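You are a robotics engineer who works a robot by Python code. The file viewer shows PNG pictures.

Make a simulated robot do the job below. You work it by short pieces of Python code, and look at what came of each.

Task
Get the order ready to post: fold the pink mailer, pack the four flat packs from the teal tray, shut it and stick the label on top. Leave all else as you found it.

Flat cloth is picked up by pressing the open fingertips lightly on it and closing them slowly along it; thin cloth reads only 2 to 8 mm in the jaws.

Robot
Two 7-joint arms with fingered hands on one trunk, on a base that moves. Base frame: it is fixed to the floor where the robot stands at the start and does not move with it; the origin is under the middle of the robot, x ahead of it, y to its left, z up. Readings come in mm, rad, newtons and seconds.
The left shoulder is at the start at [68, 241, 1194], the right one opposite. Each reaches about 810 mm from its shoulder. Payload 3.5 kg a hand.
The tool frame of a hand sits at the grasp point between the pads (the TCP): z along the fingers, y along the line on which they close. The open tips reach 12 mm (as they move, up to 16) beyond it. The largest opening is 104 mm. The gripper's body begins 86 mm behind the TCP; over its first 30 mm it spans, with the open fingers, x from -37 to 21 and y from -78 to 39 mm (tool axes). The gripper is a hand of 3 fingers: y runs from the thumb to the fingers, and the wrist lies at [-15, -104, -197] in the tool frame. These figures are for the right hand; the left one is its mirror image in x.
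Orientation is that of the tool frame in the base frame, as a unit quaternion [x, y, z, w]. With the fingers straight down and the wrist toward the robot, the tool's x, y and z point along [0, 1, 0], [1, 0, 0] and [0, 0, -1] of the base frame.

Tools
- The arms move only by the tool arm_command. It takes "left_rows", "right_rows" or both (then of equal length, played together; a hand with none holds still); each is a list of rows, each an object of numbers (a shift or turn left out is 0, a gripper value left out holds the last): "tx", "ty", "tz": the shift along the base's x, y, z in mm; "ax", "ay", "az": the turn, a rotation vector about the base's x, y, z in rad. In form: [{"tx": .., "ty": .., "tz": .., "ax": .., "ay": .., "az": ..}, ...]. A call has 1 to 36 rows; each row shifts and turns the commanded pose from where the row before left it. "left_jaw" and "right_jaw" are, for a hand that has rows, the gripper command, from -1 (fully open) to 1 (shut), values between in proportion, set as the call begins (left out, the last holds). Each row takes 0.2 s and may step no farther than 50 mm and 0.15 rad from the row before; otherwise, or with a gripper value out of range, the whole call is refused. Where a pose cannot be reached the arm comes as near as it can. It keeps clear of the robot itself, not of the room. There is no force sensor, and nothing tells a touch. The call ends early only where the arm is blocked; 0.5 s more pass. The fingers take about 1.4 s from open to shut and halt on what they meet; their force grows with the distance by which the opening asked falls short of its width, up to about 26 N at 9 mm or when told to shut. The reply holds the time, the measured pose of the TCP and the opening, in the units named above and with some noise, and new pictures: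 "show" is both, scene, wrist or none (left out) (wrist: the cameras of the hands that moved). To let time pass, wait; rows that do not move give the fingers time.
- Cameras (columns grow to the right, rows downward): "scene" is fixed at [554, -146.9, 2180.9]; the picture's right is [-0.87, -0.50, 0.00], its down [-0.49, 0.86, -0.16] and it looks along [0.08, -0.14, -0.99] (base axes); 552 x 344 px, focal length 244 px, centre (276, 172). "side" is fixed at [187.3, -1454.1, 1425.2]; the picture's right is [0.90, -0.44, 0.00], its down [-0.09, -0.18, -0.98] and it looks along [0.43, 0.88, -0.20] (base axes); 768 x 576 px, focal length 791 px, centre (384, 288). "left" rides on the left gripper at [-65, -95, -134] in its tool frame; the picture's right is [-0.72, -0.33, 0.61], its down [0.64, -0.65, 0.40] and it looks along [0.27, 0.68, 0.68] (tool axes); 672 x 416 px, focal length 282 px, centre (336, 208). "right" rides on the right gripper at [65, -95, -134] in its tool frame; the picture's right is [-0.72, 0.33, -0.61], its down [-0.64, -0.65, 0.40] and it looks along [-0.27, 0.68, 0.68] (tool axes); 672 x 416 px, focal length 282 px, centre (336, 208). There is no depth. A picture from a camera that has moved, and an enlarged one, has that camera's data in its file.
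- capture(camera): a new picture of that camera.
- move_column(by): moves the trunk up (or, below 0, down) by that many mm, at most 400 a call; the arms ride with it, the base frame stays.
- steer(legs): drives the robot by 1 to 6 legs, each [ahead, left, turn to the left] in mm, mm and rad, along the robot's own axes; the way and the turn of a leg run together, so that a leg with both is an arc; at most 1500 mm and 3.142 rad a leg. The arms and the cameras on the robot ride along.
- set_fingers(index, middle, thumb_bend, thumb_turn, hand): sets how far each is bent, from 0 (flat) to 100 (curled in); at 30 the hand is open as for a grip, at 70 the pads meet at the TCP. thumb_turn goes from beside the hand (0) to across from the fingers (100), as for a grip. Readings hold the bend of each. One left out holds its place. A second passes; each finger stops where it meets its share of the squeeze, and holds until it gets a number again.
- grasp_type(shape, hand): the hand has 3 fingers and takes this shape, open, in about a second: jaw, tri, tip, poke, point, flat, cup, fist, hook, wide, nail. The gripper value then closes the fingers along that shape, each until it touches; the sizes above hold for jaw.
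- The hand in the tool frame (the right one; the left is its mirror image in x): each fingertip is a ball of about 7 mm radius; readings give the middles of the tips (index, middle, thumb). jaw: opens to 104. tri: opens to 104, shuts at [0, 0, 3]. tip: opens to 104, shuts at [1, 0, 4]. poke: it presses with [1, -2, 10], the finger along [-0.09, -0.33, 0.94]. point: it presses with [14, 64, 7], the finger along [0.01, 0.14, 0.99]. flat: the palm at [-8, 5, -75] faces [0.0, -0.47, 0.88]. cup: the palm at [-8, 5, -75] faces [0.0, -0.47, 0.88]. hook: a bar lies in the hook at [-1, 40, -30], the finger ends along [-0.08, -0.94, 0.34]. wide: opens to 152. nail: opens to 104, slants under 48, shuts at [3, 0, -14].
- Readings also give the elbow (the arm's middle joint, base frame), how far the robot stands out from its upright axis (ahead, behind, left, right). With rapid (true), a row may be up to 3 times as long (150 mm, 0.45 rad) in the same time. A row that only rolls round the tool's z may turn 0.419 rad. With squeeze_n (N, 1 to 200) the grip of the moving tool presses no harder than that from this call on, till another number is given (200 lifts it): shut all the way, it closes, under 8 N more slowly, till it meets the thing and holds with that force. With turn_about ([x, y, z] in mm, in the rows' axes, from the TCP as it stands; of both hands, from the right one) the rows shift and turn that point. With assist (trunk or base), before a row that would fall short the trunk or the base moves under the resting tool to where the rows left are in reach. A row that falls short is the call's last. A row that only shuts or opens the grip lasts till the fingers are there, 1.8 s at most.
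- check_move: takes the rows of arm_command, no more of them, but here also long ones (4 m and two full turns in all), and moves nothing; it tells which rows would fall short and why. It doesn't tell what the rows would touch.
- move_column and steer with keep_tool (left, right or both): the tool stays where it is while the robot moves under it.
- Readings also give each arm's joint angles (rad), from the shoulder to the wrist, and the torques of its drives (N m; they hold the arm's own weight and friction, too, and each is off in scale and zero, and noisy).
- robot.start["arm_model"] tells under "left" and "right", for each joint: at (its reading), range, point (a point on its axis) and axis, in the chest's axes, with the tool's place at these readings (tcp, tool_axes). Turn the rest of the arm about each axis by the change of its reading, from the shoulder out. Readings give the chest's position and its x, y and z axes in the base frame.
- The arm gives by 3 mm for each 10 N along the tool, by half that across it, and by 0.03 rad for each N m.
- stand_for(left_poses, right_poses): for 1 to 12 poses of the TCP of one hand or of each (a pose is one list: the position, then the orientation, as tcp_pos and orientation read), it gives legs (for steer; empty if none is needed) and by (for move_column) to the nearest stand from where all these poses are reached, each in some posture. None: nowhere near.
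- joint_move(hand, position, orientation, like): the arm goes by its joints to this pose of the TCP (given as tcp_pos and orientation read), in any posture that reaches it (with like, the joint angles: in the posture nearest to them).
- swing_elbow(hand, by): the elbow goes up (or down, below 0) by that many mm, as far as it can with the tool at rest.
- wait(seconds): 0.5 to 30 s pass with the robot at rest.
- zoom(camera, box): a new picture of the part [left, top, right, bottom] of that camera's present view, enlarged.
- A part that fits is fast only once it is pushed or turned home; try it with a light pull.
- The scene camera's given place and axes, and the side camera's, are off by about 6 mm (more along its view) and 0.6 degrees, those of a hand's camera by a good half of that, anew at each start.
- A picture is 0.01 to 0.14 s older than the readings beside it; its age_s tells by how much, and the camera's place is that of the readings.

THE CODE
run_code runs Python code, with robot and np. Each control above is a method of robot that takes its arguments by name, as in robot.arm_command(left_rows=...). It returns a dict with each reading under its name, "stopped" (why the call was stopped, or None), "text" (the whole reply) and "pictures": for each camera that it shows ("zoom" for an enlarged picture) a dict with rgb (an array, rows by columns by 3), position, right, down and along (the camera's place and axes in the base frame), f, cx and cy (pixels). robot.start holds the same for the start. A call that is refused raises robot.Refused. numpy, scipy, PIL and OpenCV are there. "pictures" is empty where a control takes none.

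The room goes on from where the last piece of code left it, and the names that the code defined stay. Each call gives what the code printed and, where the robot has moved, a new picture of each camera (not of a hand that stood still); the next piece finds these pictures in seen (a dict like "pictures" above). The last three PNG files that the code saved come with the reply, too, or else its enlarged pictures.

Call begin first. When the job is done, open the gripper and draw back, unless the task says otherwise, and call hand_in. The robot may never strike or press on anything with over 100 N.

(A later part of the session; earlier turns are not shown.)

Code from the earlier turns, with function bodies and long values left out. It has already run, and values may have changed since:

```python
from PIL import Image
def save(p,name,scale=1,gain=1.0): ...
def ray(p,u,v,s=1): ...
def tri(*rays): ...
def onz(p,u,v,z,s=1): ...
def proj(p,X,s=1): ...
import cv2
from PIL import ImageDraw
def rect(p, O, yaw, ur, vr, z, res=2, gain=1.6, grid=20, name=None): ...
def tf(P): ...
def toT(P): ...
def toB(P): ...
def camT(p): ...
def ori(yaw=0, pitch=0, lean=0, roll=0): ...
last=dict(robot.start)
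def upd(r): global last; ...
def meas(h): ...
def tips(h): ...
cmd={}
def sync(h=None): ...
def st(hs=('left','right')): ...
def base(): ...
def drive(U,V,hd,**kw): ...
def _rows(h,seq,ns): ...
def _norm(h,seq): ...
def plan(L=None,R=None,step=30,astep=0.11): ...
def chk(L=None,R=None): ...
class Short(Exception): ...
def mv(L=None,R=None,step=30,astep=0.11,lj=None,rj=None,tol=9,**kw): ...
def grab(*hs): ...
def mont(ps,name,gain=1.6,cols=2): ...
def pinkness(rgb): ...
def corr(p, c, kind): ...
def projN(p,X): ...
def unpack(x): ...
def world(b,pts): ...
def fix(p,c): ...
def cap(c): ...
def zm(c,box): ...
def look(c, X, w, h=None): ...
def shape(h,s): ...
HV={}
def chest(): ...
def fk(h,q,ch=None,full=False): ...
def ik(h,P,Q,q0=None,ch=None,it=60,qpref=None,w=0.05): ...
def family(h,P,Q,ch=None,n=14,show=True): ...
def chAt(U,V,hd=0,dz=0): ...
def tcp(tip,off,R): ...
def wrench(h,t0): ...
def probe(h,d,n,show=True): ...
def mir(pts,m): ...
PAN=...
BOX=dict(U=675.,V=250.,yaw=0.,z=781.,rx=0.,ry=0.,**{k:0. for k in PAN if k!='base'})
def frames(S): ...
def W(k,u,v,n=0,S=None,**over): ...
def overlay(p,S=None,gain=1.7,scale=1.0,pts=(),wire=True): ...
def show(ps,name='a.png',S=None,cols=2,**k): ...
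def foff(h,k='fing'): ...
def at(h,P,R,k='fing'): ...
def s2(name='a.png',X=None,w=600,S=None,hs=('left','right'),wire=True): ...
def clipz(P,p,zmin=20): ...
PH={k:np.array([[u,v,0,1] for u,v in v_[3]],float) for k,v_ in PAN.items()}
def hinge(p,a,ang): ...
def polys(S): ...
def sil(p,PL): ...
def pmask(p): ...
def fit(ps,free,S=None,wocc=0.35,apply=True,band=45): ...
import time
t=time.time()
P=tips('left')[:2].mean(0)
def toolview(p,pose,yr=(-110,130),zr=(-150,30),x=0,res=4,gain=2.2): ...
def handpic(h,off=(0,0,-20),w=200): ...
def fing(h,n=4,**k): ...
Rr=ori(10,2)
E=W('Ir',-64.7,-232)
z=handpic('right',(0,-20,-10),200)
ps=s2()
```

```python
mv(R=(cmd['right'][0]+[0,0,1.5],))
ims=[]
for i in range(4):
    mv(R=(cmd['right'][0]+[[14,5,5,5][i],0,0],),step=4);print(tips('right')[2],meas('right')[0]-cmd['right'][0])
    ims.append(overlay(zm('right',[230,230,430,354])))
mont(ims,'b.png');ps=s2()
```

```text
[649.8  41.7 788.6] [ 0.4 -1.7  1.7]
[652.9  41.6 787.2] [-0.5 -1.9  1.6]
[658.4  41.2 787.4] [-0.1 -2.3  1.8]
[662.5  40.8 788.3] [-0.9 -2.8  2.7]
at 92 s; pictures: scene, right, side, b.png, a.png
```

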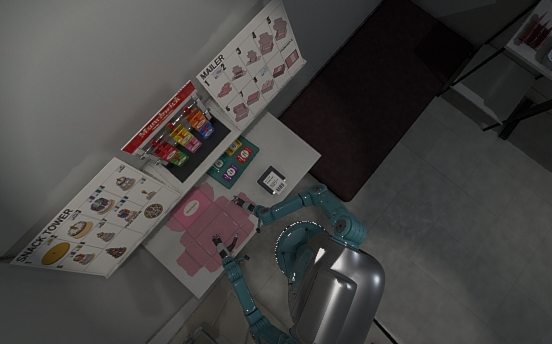

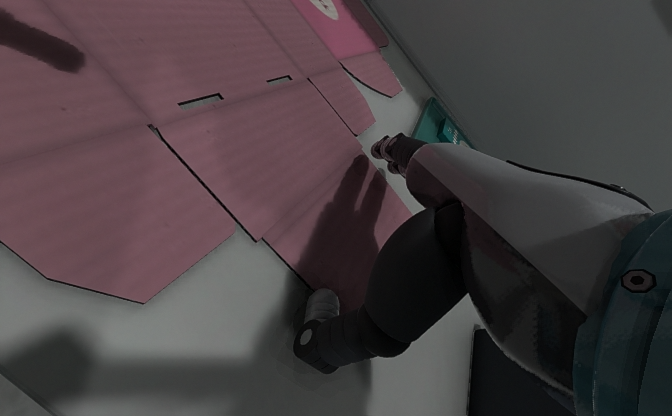

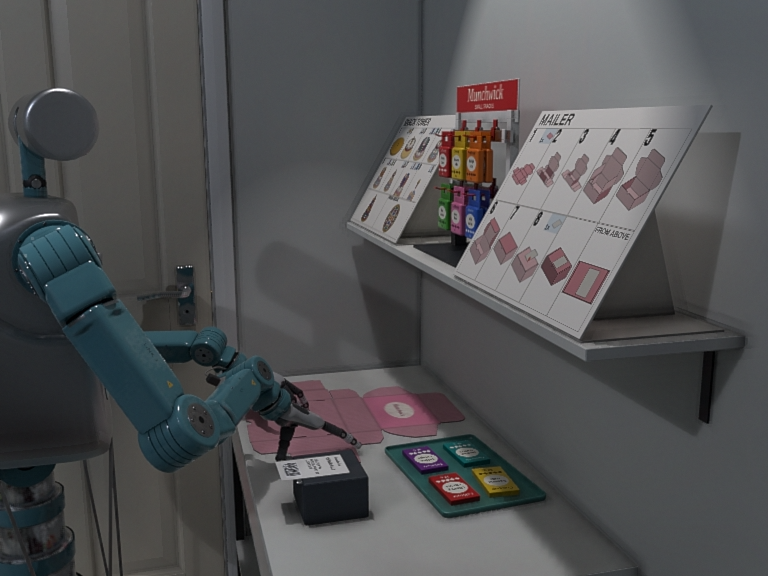

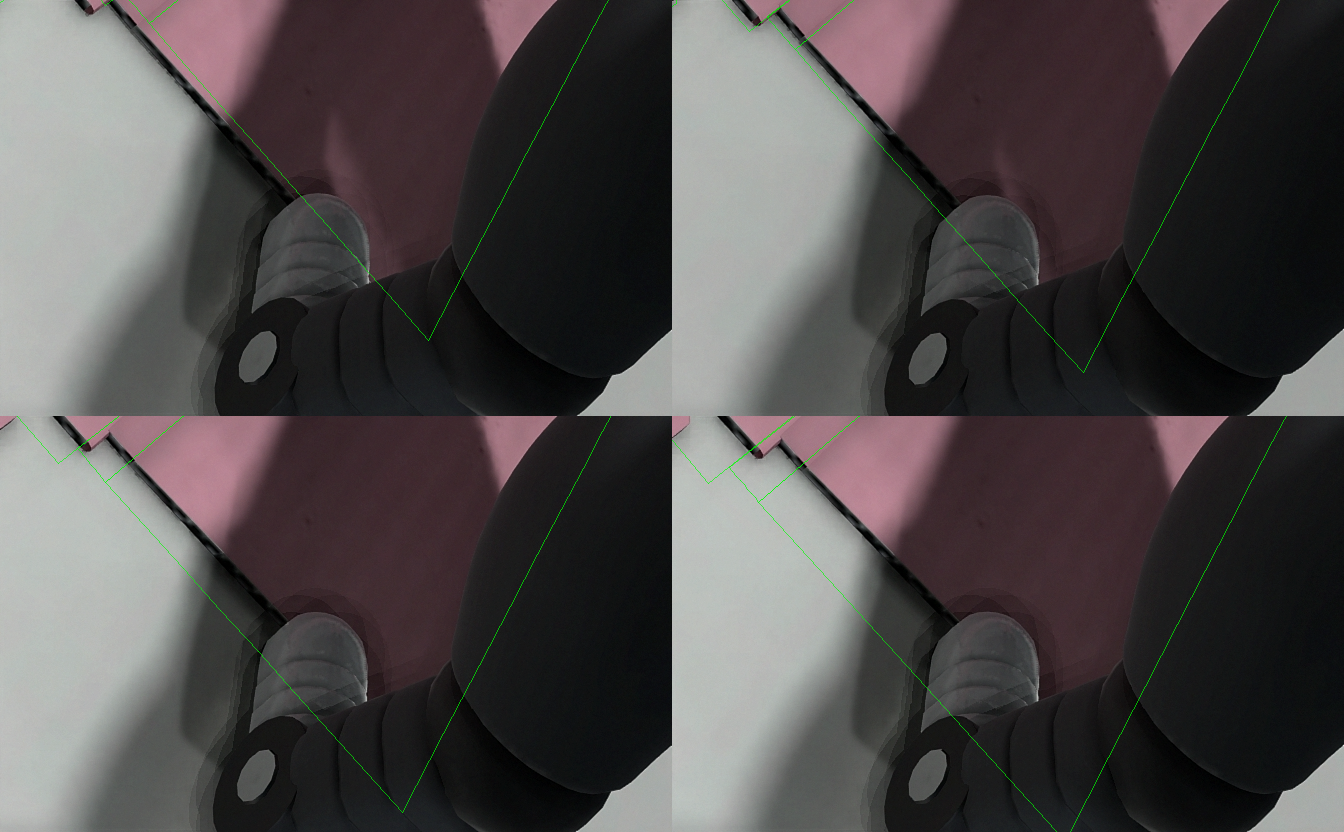

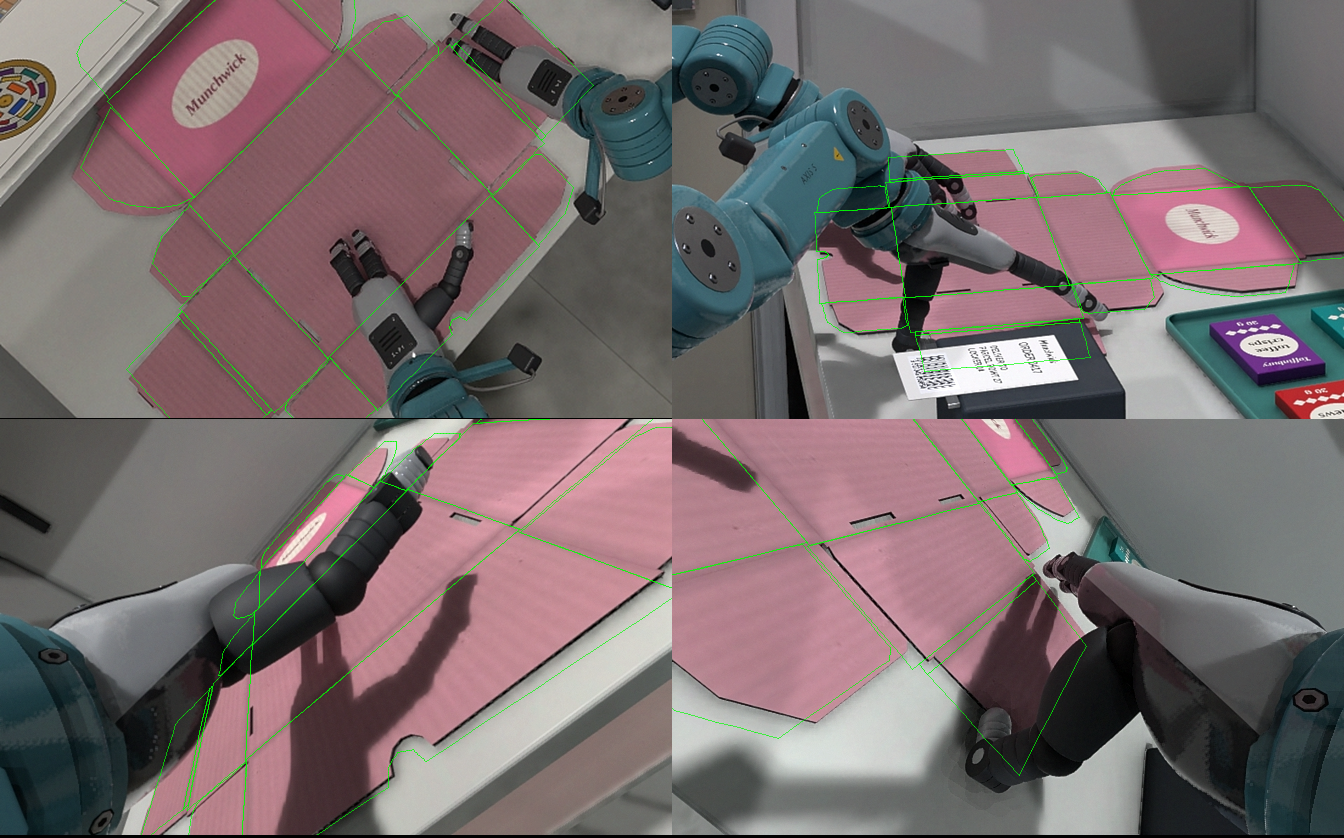

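```python
fit(ps,['U','V','yaw'])
mv(R=[(cmd['right'][0]+[-10,0,5],),(cmd['right'][0]+[-10,0,80],)],L=(cmd['left'][0]+[0,0,80],),tol=14)
def shape(h,s,n=2):
    r=upd(robot.grasp_type(shape=s,hand=h));upd(robot.wait(seconds=0.8));return r
shape('left','hook');shape('right','hook');print(last['left_fingertips'],last['right_fingertips'])
El=W('Il',65,212);Er=W('Ir',65,-212);print(El,Er)
Rl=ori(10,3);Rr=ori(10,3)
for h,E,R in(('left',El,Rl),('right',Er,Rr)): family(h,*at(h,E+[20,0,10],R,'middle'))
mv(L=at('left',El+[22,0,70],Rl,'middle'),R=at('right',Er+[22,0,70],Rr,'middle'));st();ps=s2()
```

```text
fit {'U': 739.9, 'V': 271.3, 'yaw': -1.8}
[[-7.5, 32.1, -16.5], [10.4, 36.6, -10.5], [-49.2, 48.6, -40.9]] [[7.6, 33.1, -15.8], [-11.0, 36.2, -10.9], [49.9, 48.1, -41.8]]
[811.5 481.2 781. ] [798.2  57.4 781. ]
  elbow [ 440.  383. 1089.] q [ 64.   4. -16.  13.  24. -31. -10.] margin 11
  elbow [ 441.  385. 1092.] q [ 68.   8. -64.  12.  64. -27.  -3.] margin 10
  elbow [ 445.  382. 1097.] q [ 66.   3.  -9.   9.  19. -29. -13.] margin 7
  elbow [ 427. -108.  953.] q [ 26.  -3. -14.  79. -12. -62.  22.] margin 20
  elbow [ 475. -172.  972.] q [ 34.  13. -38.  79.  -0. -64.  43.] margin 36
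  elbow [ 544. -212. 1041.] q [ 54.  26. -75.  79.  16. -60.  71.] margin 49
left tcp [797.9 462.5 839.4] err [-2.  -2.2  0.8] rot err 0.4 open 39.5 elbow [ 409.3  420.9 1063.5] q [ 59.  15. -34.  43.  31. -48.   8.]
   tips [[829.9, 460.5, 857.6], [831.6, 478.9, 851.7], [851.9, 422.2, 883.1]] bend [59.0, 52.0, 73.0, 14.0]
right tcp [785.2  58.7 837.6] err [ 2.  -3.3 -0.6] rot err 0.2 open 40.1 elbow [ 513.4 -203.8 1008.7] q [ 44.  21. -48.  88.  10. -73.  51.]
   tips [[815.7, 71.8, 855.0], [823.1, 54.2, 850.2], [821.9, 115.8, 881.8]] bend [59.0, 53.0, 76.0, 13.0]
at 101 s; pictures: scene, right, left, side, a.png
```

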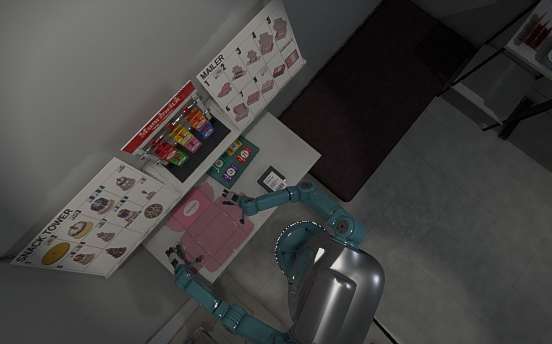

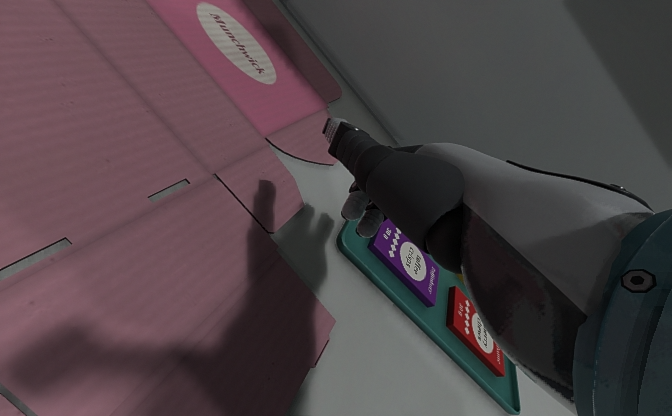

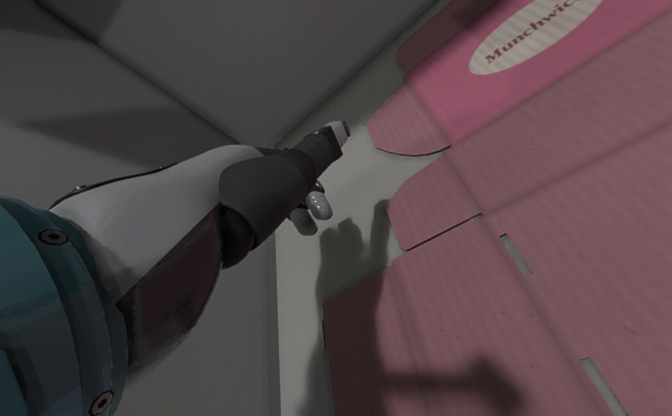

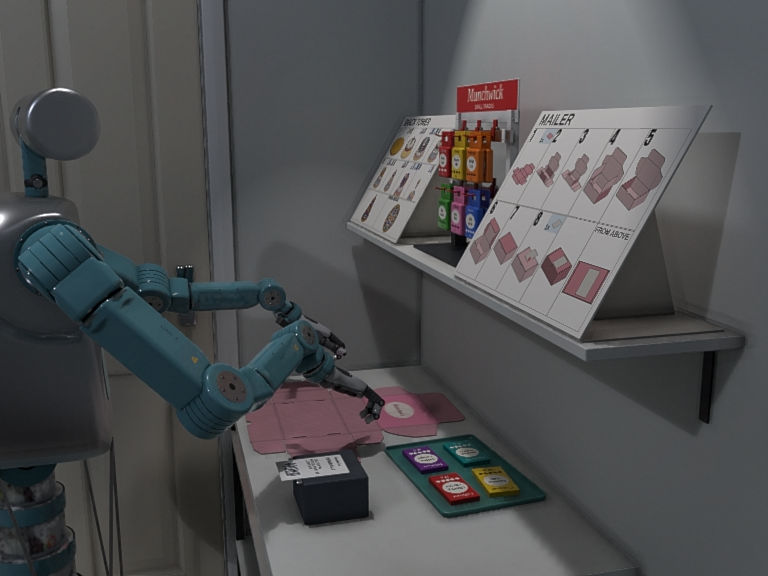

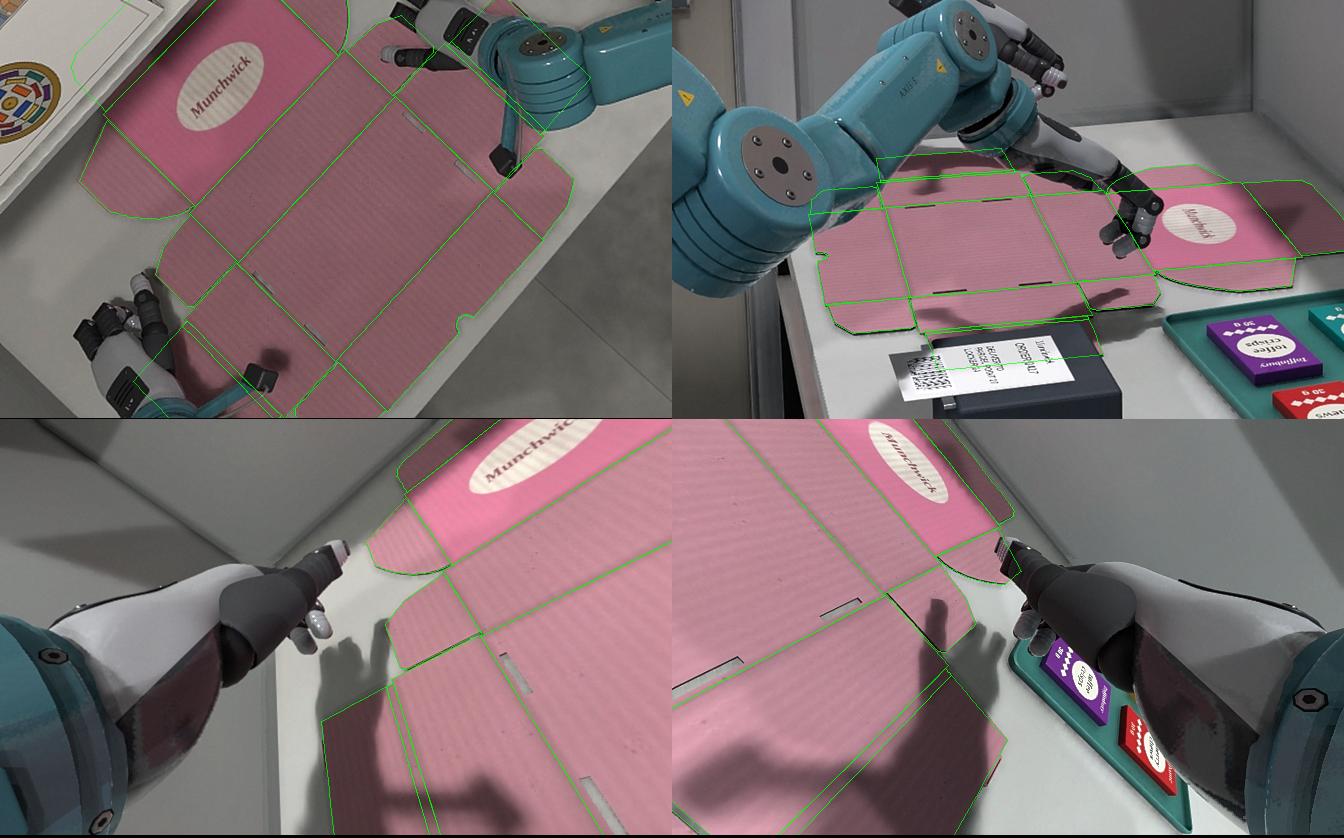

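```python
mv(R=at('right',Er+[13,0,70],Rr,'middle'),L=at('left',El+[17,0,70],Rl,'middle'))
upd(robot.move_column(by=-30));sync()
mv(L=at('left',El+[17,0,16],Rl,'middle'),R=at('right',Er+[13,0,16],Rr,'middle'),step=15)
mv(L=at('left',El+[17,0,4.5],Rl,'middle'),R=at('right',Er+[13,0,4.5],Rr,'middle'),step=5);st()
mv(L=at('left',(668+65+4,El[1]-5,785.5),Rl,'middle'),R=at('right',(668+65+4,Er[1]-5,785.5),Rr,'middle'),step=7);st()
BOX.update(U=668,yaw=0);ps=s2();fit(ps,['U','V','yaw']);ps=s2()
```

```text
left tcp [793.4 465.7 775. ] err [-1.5  1.   1.9] rot err 0.4 open 40.0 elbow [ 408.   406.5 1010.8] q [ 55.  11. -23.  43.  22. -47.   2.]
   tips [[825.4, 463.5, 793.0], [827.1, 482.0, 787.3], [847.6, 424.8, 818.0]] bend [59.0, 53.0, 73.0, 14.0]
right tcp [773.6  61.9 773.9] err [0.2 0.1 1.1] rot err 0.1 open 39.6 elbow [ 465.5 -169.5  930.6] q [ 32.  12. -33.  88.  -2. -71.  39.]
   tips [[804.0, 75.0, 791.5], [810.4, 56.7, 786.9], [810.0, 119.0, 818.3]] bend [59.0, 54.0, 76.0, 13.0]
left tcp [700.9 459.9 774.5] err [-2.4  0.2  1.4] rot err 0.4 open 40.0 elbow [308.7 438.2 948.5] q [ 33.  21. -19.  80.  20. -59.  10.]
   tips [[732.9, 457.7, 792.7], [735.2, 475.2, 785.7], [755.0, 419.1, 817.6]] bend [59.0, 52.0, 73.0, 14.0]
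right tcp [700.1  58.5 774.4] err [-0.1  0.9  1.9] rot err 0.4 open 39.9 elbow [ 420.9 -193.3  911.5] q [ 21.  14. -36. 104.  -8. -77.  44.]
   tips [[730.4, 71.5, 792.2], [736.8, 53.2, 787.6], [736.3, 115.4, 819.2]] bend [59.0, 53.0, 76.0, 13.0]
fit {'U': 665.0, 'V': 266.3, 'yaw': 0.0}
at 108 s; pictures: scene, right, left, side, a.png
```

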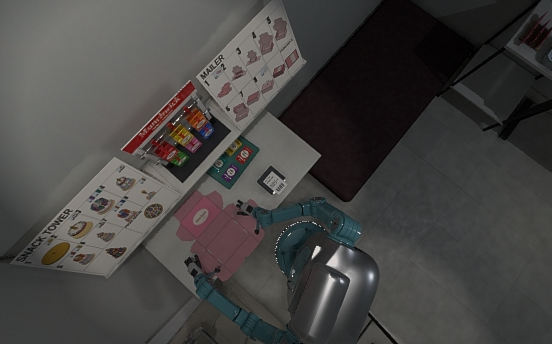

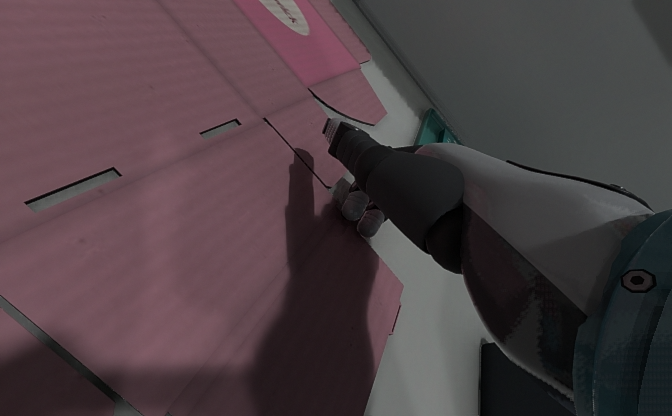

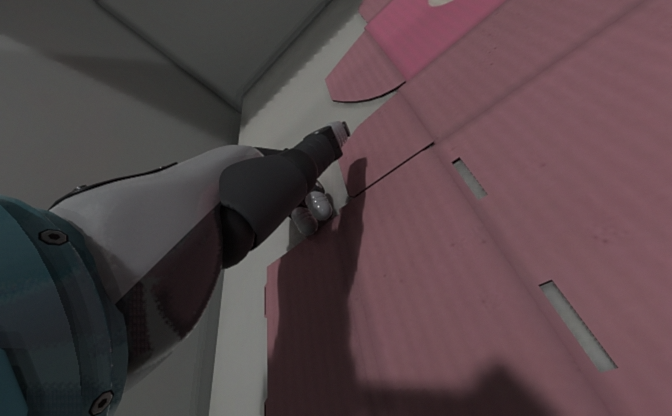

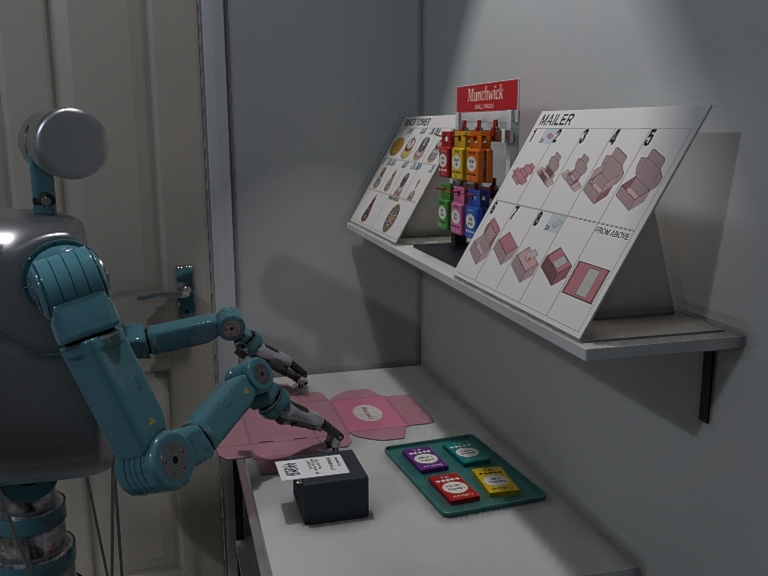

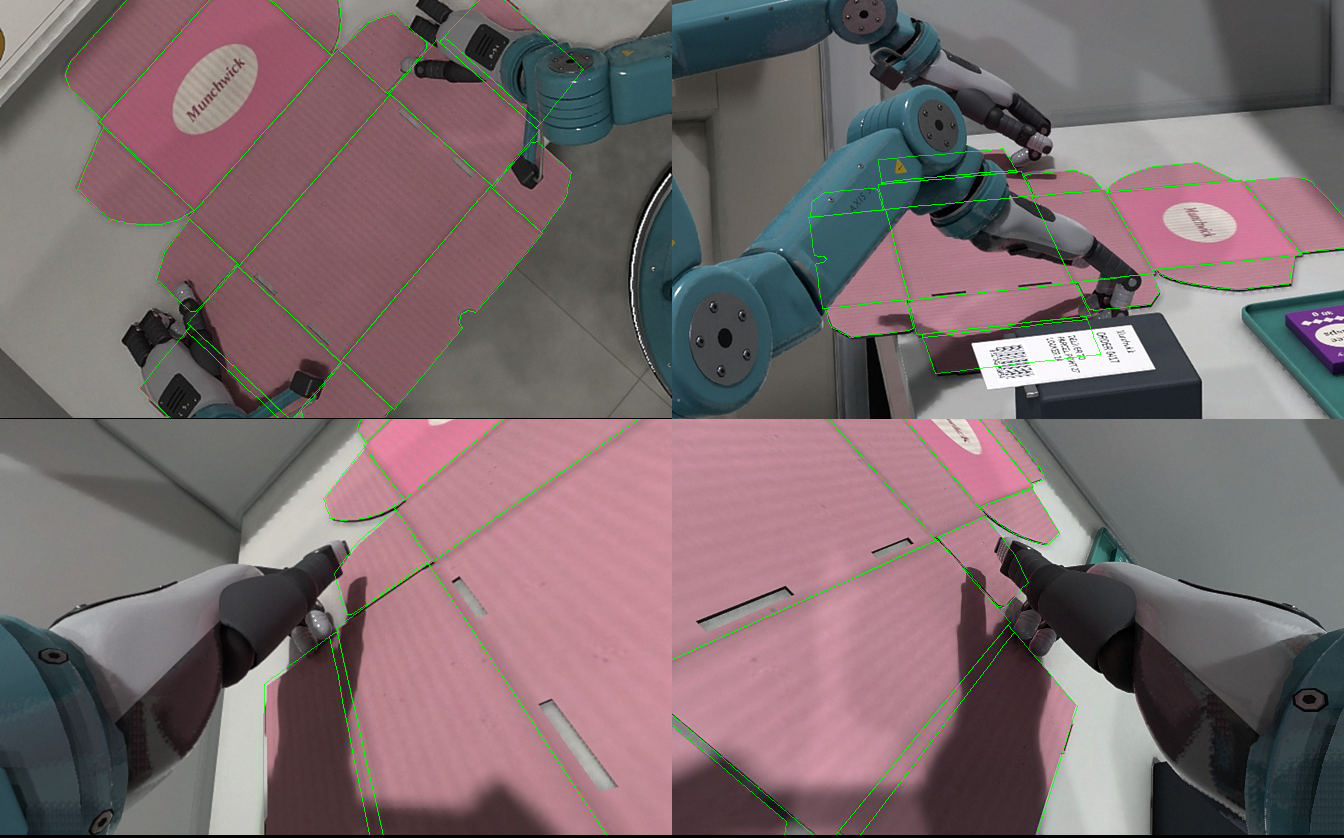

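```python
mv(L=[(cmd['left'][0]+[8,0,4],),(cmd['left'][0]+[8,0,90],)],R=[(cmd['right'][0]+[8,0,4],),(cmd['right'][0]+[8,0,110],)])
upd(robot.move_column(by=30));sync()
shape('right','jaw');shape('left','flat');print(last['left_fingertips'],last['left_bend'])
for y in(70,85):
    print(y);family('right',(700,245,790),ori(y,-1))
Rl=ori(5,20);family('left',*at('left',(545,315,760),Rl,'middle'));family('left',*at('left',(500,315,850),Rl,'middle'));st()
```

```text
[[-12.0, 95.5, -25.0], [11.0, 106.1, -19.3], [-40.3, 57.0, -47.2]] [0.0, 0.0, 70.0, 0.0]
70
  elbow [ 489.  -59. 1007.] q [ 45.  -8. -36.  56.  31. -59. -25.] margin 15
  elbow [ 516.  -80. 1023.] q [ 51.  -1. -53.  56.  43. -53. -16.] margin 22
  elbow [ 561.  -93. 1077.] q [ 67.   5. -87.  56.  66. -38.  -1.] margin 28
85
  elbow [ 508.  -50. 1030.] q [ 51.  -8. -36.  46.  44. -60. -46.] margin 15
  elbow [ 531.  -68. 1046.] q [ 57.  -2. -57.  46.  62. -53. -40.] margin 21
  elbow [ 560.  -76. 1084.] q [ 68.   1. -87.  46.  89. -40. -35.] margin 24
  elbow [ 29. 300. 964.] q [-28.   9. -13. 109. -17. -17.  20.] margin 32
  elbow [ 49. 391. 969.] q [-21.  27. -31. 109. -47. -29.  65.] margin 35
  elbow [ 203.  513. 1012.] q [ 27.  47. -97. 109. -47. -64. 108.] margin 35
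  elbow [ -30.  304. 1009.] q [-42.  13. -11. 133. -13. -26.  15.] margin 11
  elbow [  14.  442. 1018.] q [-30.  40. -32. 133. -44. -43.  65.] margin 11
  elbow [ 187.  549. 1054.] q [  31.   58. -105.  133.  -47.  -76.  102.] margin 11
left tcp [709.5 459.9 894.1] err [-0.4  0.3  2.7] rot err 0.0 open 0.4 elbow [ 331.   443.5 1001.6] q [ 39.  21. -17.  87.  22. -73.  10.]
   tips [[804.4, 463.9, 923.6], [811.2, 488.4, 918.5], [770.2, 429.2, 943.8]] bend [0.0, 0.0, 70.0, 0.0]
right tcp [705.9  58.4 912.4] err [-0.3 -0.2  0.5] rot err 0.1 open 97.8 elbow [ 428.2 -134.4  949.6] q [ 25.   3. -23. 114.  -9. -95.  26.]
   tips [[761.7, 74.1, 912.5], [766.0, 57.6, 911.0], [647.4, 48.7, 907.2]] bend [30.0, 30.0, 35.0, 97.0]
at 114 s; pictures: scene, right, left, side
```

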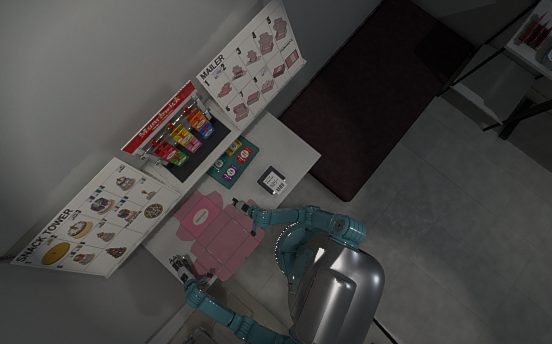

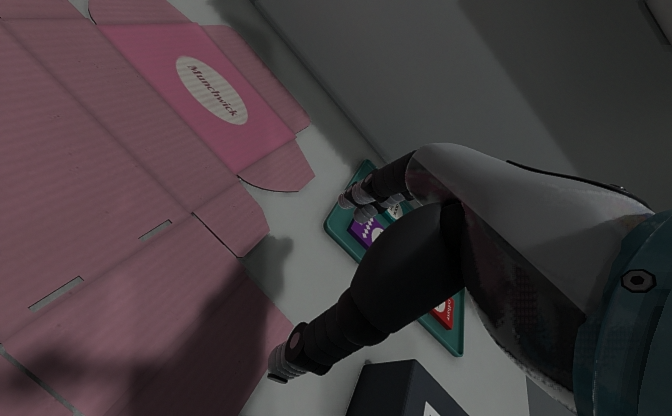

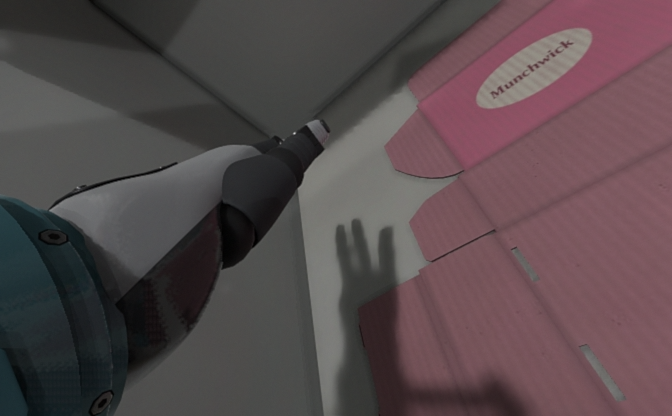

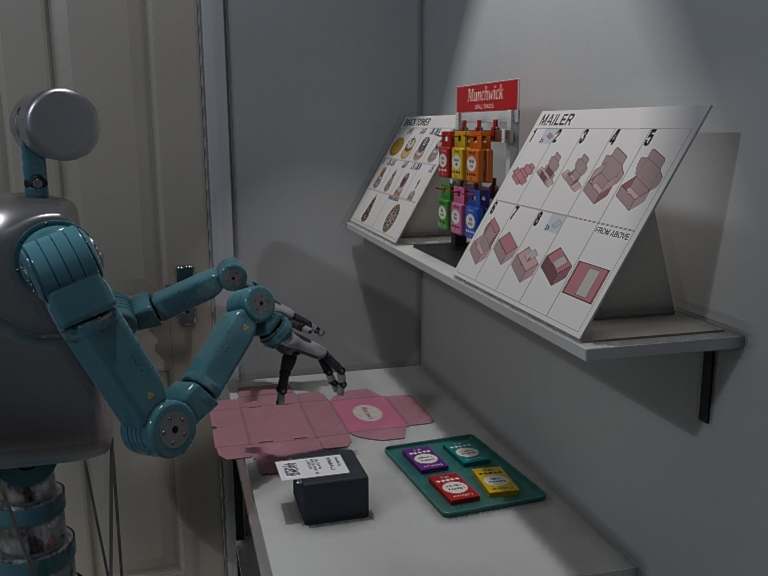

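```python
OBST={'wall':((-2000,598,0),(2000,900,2500)),'back':((1100,-2000,0),(1500,2000,2500)),'handle':((365,545,1000),(500,600,1050)),
 'shelf':((895,-800,1158),(1100,600,1600)),'table':((580,-457,745),(1100,590,779)),'printer':((618,-210,779),(760,-88,856))}
def bdist(P,b): return np.linalg.norm(np.maximum(0,np.maximum(np.array(b[0])-P,P-np.array(b[1]))),axis=-1)
def body(h,q,ch=None):
    P,Q,pts,ax=fk(h,q,ch,True);m=1 if h=='right' else -1;out=[]
    for a,b_,r,n in((pts[1],pts[3],52,'upper'),(pts[3],pts[5],46,'fore'),(pts[5],P+Q@[-12*m,-62,-132],40,'wrist')):
        for s in np.linspace(0,1,7): out.append((a+(b_-a)*s,r,n))
    out.append((pts[3],58,'elbow'));out.append((P+Q@[68*m,-100,-138],22,'cam'));out.append((P+Q@[-5*m,0,-90],24,'palm'));out.append((P+Q@[-5*m,-45,-105],26,'palm'))
    return out
def clear(h,q=None,ch=None):
    B=body(h,last[h+'_joint angles'] if q is None else q,ch);P=np.array([b[0] for b in B]);r=np.array([b[1] for b in B]);best=(1e9,)
    for k,b in OBST.items():
        d=bdist(P,b)-r;i=d.argmin()
        if d[i]<best[0]: best=(round(float(d[i])),k,B[i][2])
    return best
def trav(L=None,R=None,maxV=475,step=30,**kw):
    pl=plan(L,R,step=70,astep=0.3);n=len(next(iter(pl.values()))[0])
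    for i in range(n):
        for h,v in pl.items():
            q,e=ik(h,*v[1][i]);c=clear(h,q)
            if c[0]<8: print('HOLD',h,c,v[1][i][0]);raise Short('clear')
        mv(**{h[0].upper():v[1][i] for h,v in pl.items()},step=step,**kw)
        if 'left' in pl and toT(last['left_elbow'])[1]>maxV: upd(robot.swing_elbow(hand='left',by=-35));print('left elbow ->',toT(last['left_elbow']))
    print({h:(clear(h),toT(last[h+'_elbow']).round().tolist()) for h in pl})
mv(R=(None,),rj=-0.8);mv(R=(None,),rj=-1)
trav(L=[at('left',(640,380,880),ori(5,10),'middle'),at('left',(500,315,830),Rl,'middle')],R=[((700,150,900),ori(50,0)),((700,245,830),ori(80,-1))])
mv(R=((700,245,800),ori(80,-1)));mv(R=((700,245,787),ori(80,-1)),step=5,tol=12)
trav(L=at('left',(500,315,758),Rl,'middle'));st();ps=s2()
```

```text
{'left': ((197, 'table', 'palm'), [-27.0, 320.0, 1006.0]), 'right': ((118, 'table', 'palm'), [525.0, -80.0, 1032.0])}
{'left': ((179, 'table', 'palm'), [-5.0, 296.0, 986.0])}
left tcp [408.5 294.8 705.3] err [ 0.3 -1.2  1.7] rot err 0.0 open 0.4 elbow [ -5.2 296.  985.7] q [-36.  10. -12. 111. -24. -12.  26.]
   tips [[490.5, 289.9, 761.4], [500.3, 313.9, 759.7], [449.4, 257.9, 769.1]] bend [0.0, 0.0, 70.0, 0.0]
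right tcp [701.4 244.6 792.5] err [ 1.4 -0.4  5.5] rot err 1.9 open 97.8 elbow [ 523.3  -77.5 1031.8] q [ 53.  -1. -53.  52.  54. -53. -33.]
   tips [[705.0, 302.3, 790.3], [722.5, 301.3, 789.9], [690.8, 185.4, 789.9]] bend [31.0, 29.0, 34.0, 98.0]
at 128 s; pictures: scene, right, left, side, a.png
```

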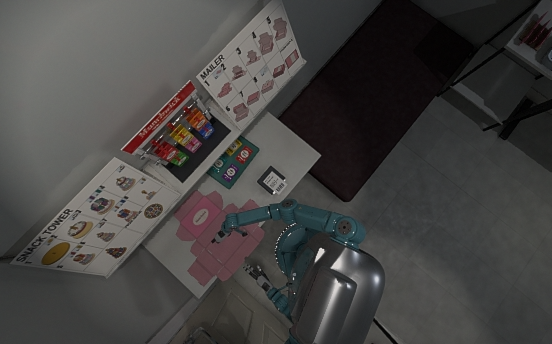

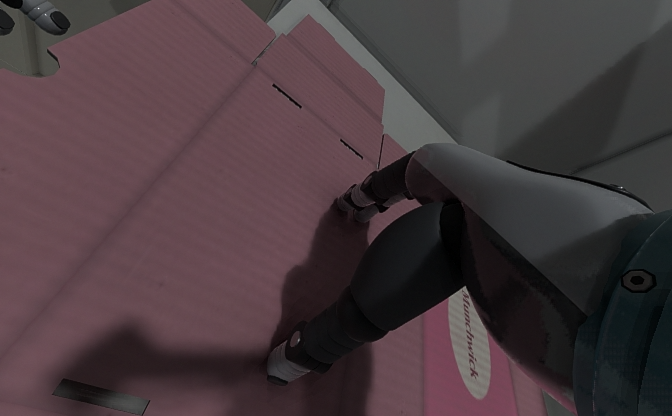

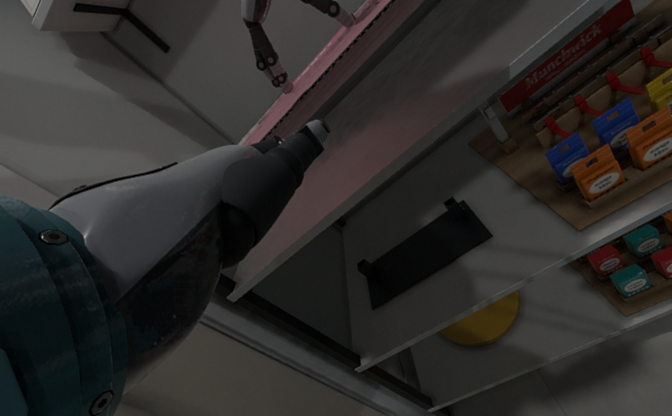

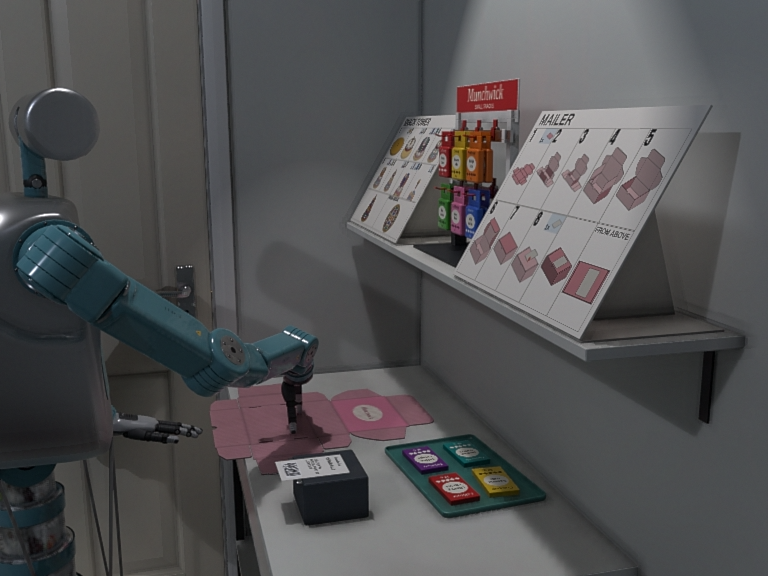

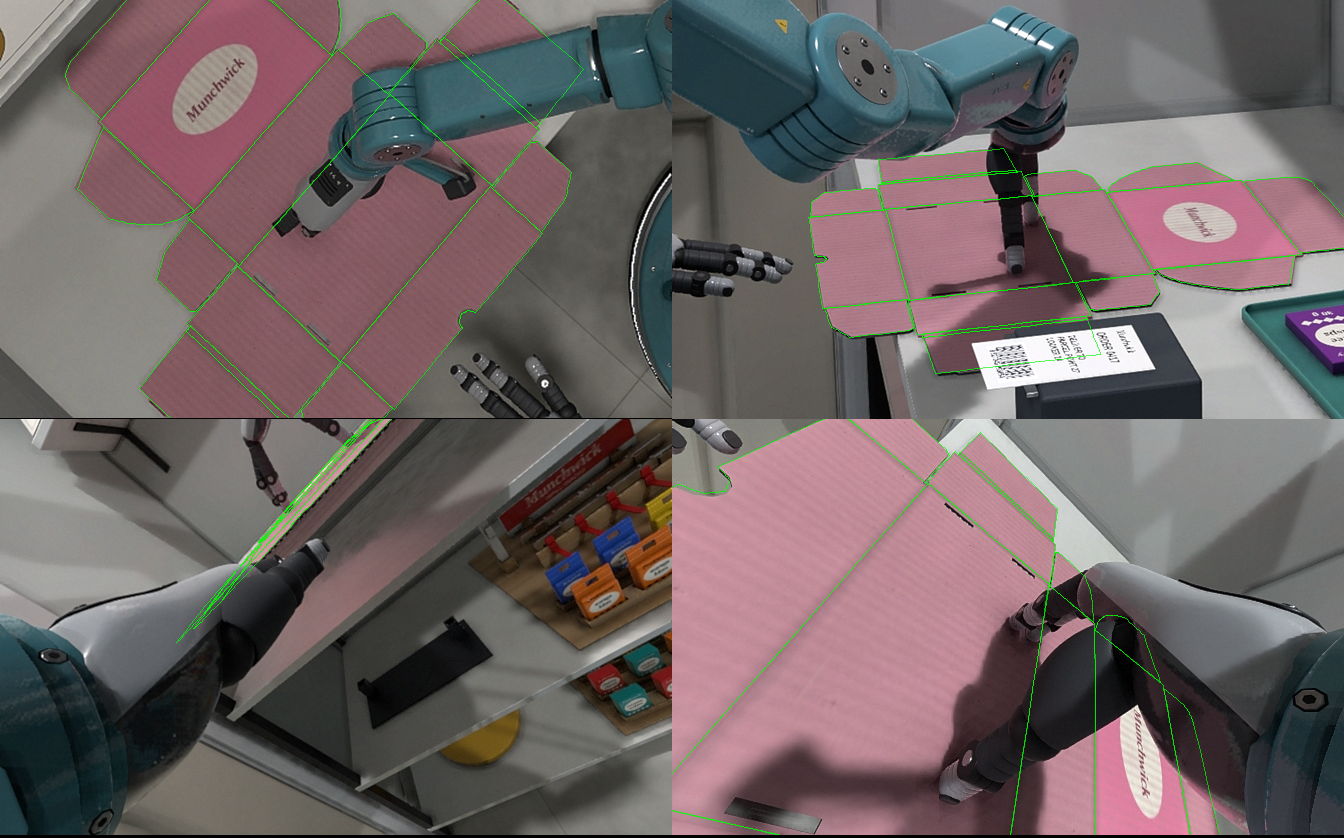

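```python
def arc(h,k,u,v,angs,R,n=-10,tip='middle',key=None,**o):
    return [at(h,W(k,u,v,n,**dict(o,**{key or k:a})),R(a) if callable(R) else R,tip) for a in angs]
mv(L=at('left',(545,320,758),Rl,'middle'),step=15)
mv(L=arc('left','F',-69-50,54,range(0,91,10),Rl),step=10);st()
BOX['F']=90;ps=s2('b.png');fit(ps,['U','V','yaw','F'])
mv(L=arc('left','F',-69-50,54,range(80,19,-15),Rl,n=-14),step=15)
BOX['F']=60;ps=s2();fit(ps,['U','V','yaw','F']);ps=s2()
```

```text
left tcp [490.8 301.2 775.6] err [-3.5 -0.1 -1. ] rot err 0.7 open 96.0 elbow [ 54.2 334.3 955. ] q [-23.  15. -17. 122. -15. -36.  23.]
   tips [[572.7, 298.5, 827.9], [580.5, 321.0, 823.2], [532.4, 264.8, 839.2]] bend [2.0, 1.0, 70.0, 0.0]
right tcp [704.1 247.4 800.3] err [ 4.1  2.4 13.3] rot err 0.7 open 95.2 elbow [ 527.5  -69.8 1040.3] q [ 55.  -2. -53.  50.  53. -54. -31.]
   tips [[710.0, 305.7, 796.3], [726.9, 304.5, 795.2], [694.5, 188.7, 800.7]] bend [29.0, 30.0, 37.0, 98.0]
fit {'U': 671.5, 'V': 268.3, 'yaw': -1.4, 'F': 37.5}
fit {'U': 668.5, 'V': 270.8, 'yaw': -2.1, 'F': 23.2}
at 142 s; pictures: scene, right, left, side, b.png, a.png
```

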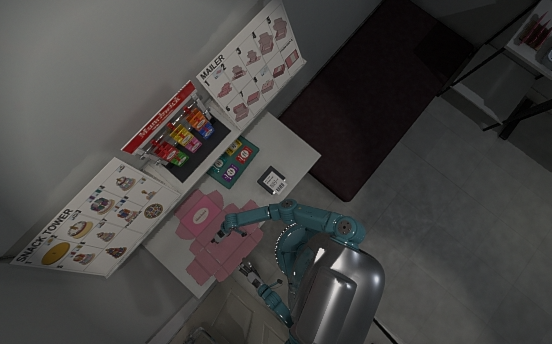

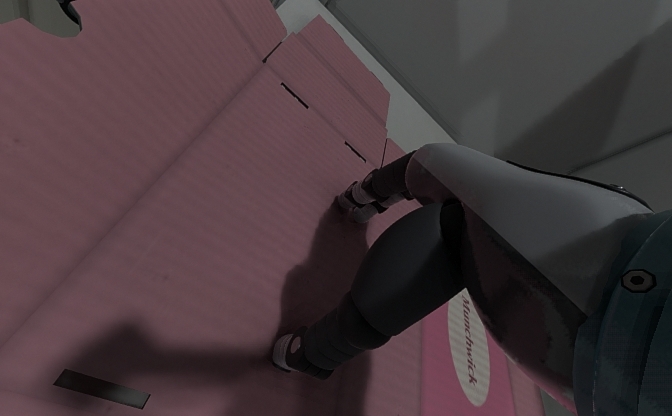

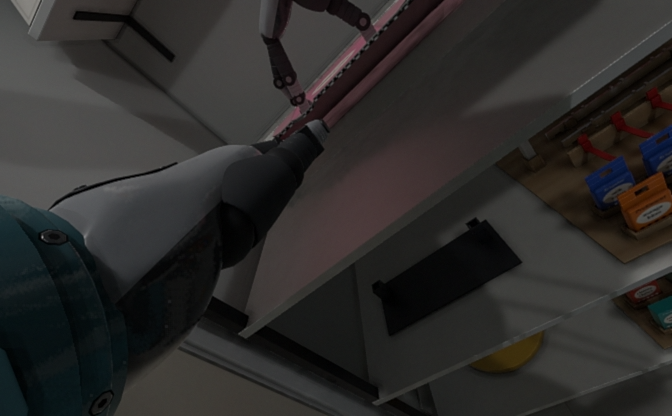

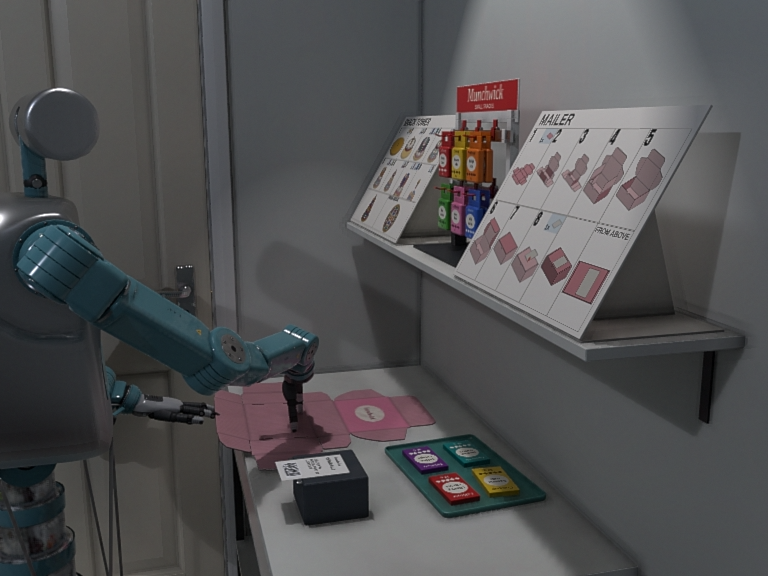

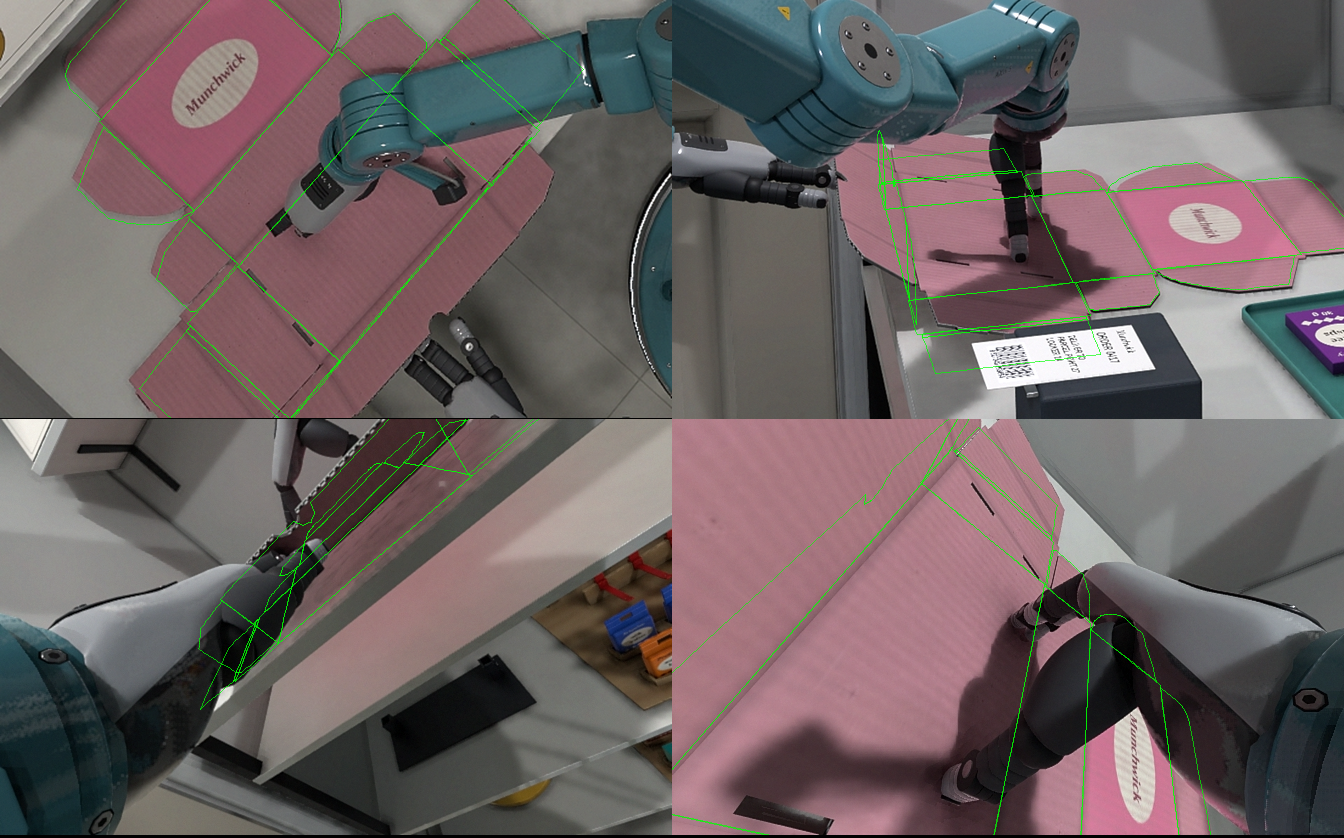

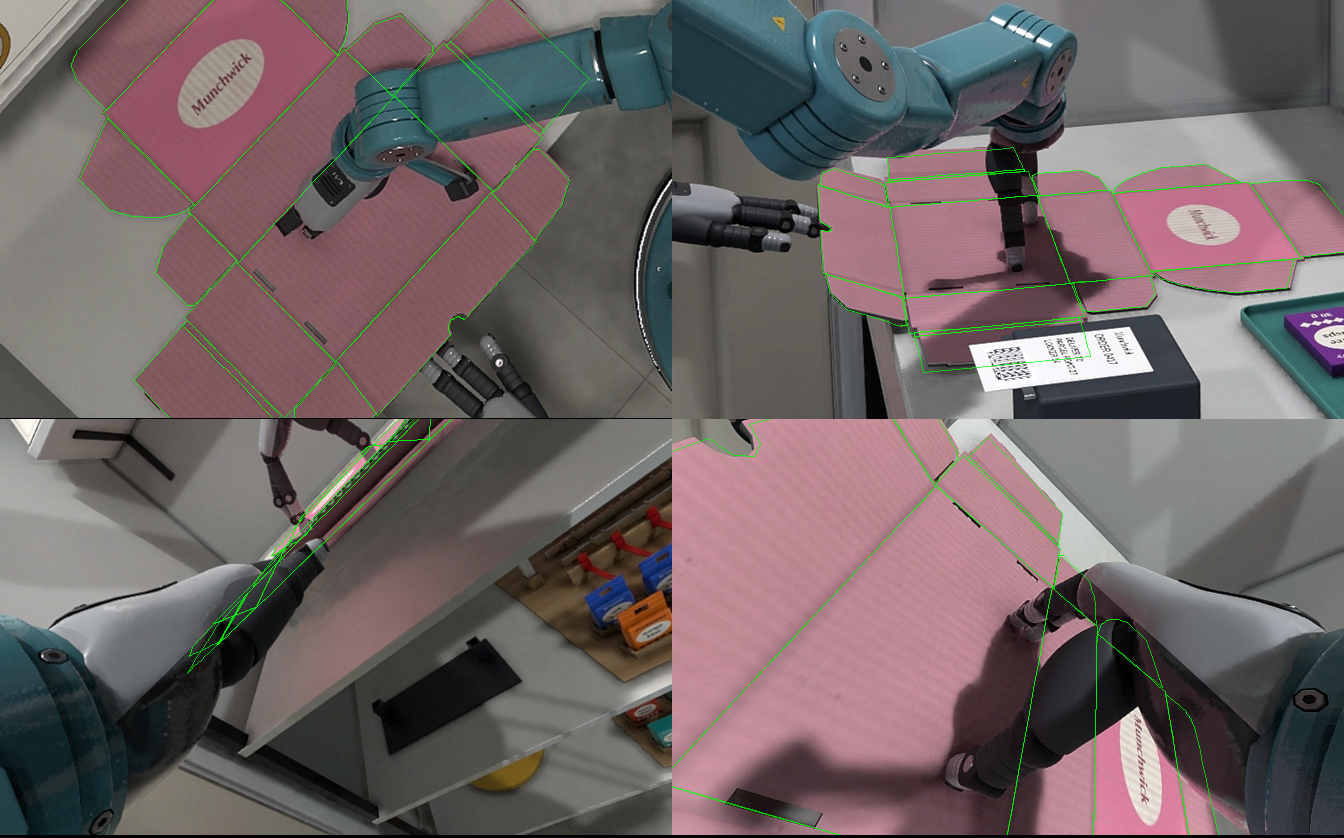

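```python
mv(L=at('left',(535,320,765),Rl,'middle'),step=15)
mv(R=((700,245,810),ori(80,-1)),tol=14);mv(R=(None,),rj=-0.7);mv(R=(None,),rj=-1)
ps=s2('b.png');fit(ps,['U','V','yaw','F'])
Rr=ori(86,-1);H=W('base',-38,-15)
mv(R=[((H[0],H[1],810),Rr),((H[0],H[1],797),Rr)]);mv(R=((H[0],H[1],785),Rr),step=5,tol=14)
mv(L=arc('left','F',-69-55,54,range(10,91,10),Rl),step=10);st()
BOX['F']=85;ps=s2('b.png');fit(ps,['U','V','yaw','F'])
mv(L=arc('left','F',-69-55,54,range(80,19,-15),Rl,n=-14),step=15)
BOX['F']=50;ps=s2();fit(ps,['U','V','yaw','F']);ps=s2()
```

```text
fit {'U': 669.0, 'V': 269.3, 'yaw': -1.8, 'F': 11.9}
left tcp [501.2 305.6 786.7] err [-0.4 -0.6  0.7] rot err 0.6 open 95.7 elbow [ 58.8 346.4 951.1] q [-20.  17. -18. 124. -13. -39.  23.]
   tips [[584.2, 300.9, 842.7], [593.1, 324.5, 841.2], [542.4, 269.2, 850.6]] bend [0.0, 0.0, 70.0, 0.0]
right tcp [633.5 258.2 791.1] err [3.  2.7 6.1] rot err 2.0 open 104.1 elbow [ 507.8  -97.  1009.1] q [ 48.   2. -58.  67.  50. -55. -25.]
   tips [[632.0, 316.4, 788.8], [648.4, 318.5, 789.6], [629.7, 198.4, 788.4]] bend [30.0, 29.0, 29.0, 97.0]
fit {'U': 671.0, 'V': 269.8, 'yaw': -1.8, 'F': 115.8}
fit {'U': 673.0, 'V': 270.8, 'yaw': -2.0, 'F': 50.8}
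at 158 s; pictures: scene, right, left, side, b.png, a.png
```

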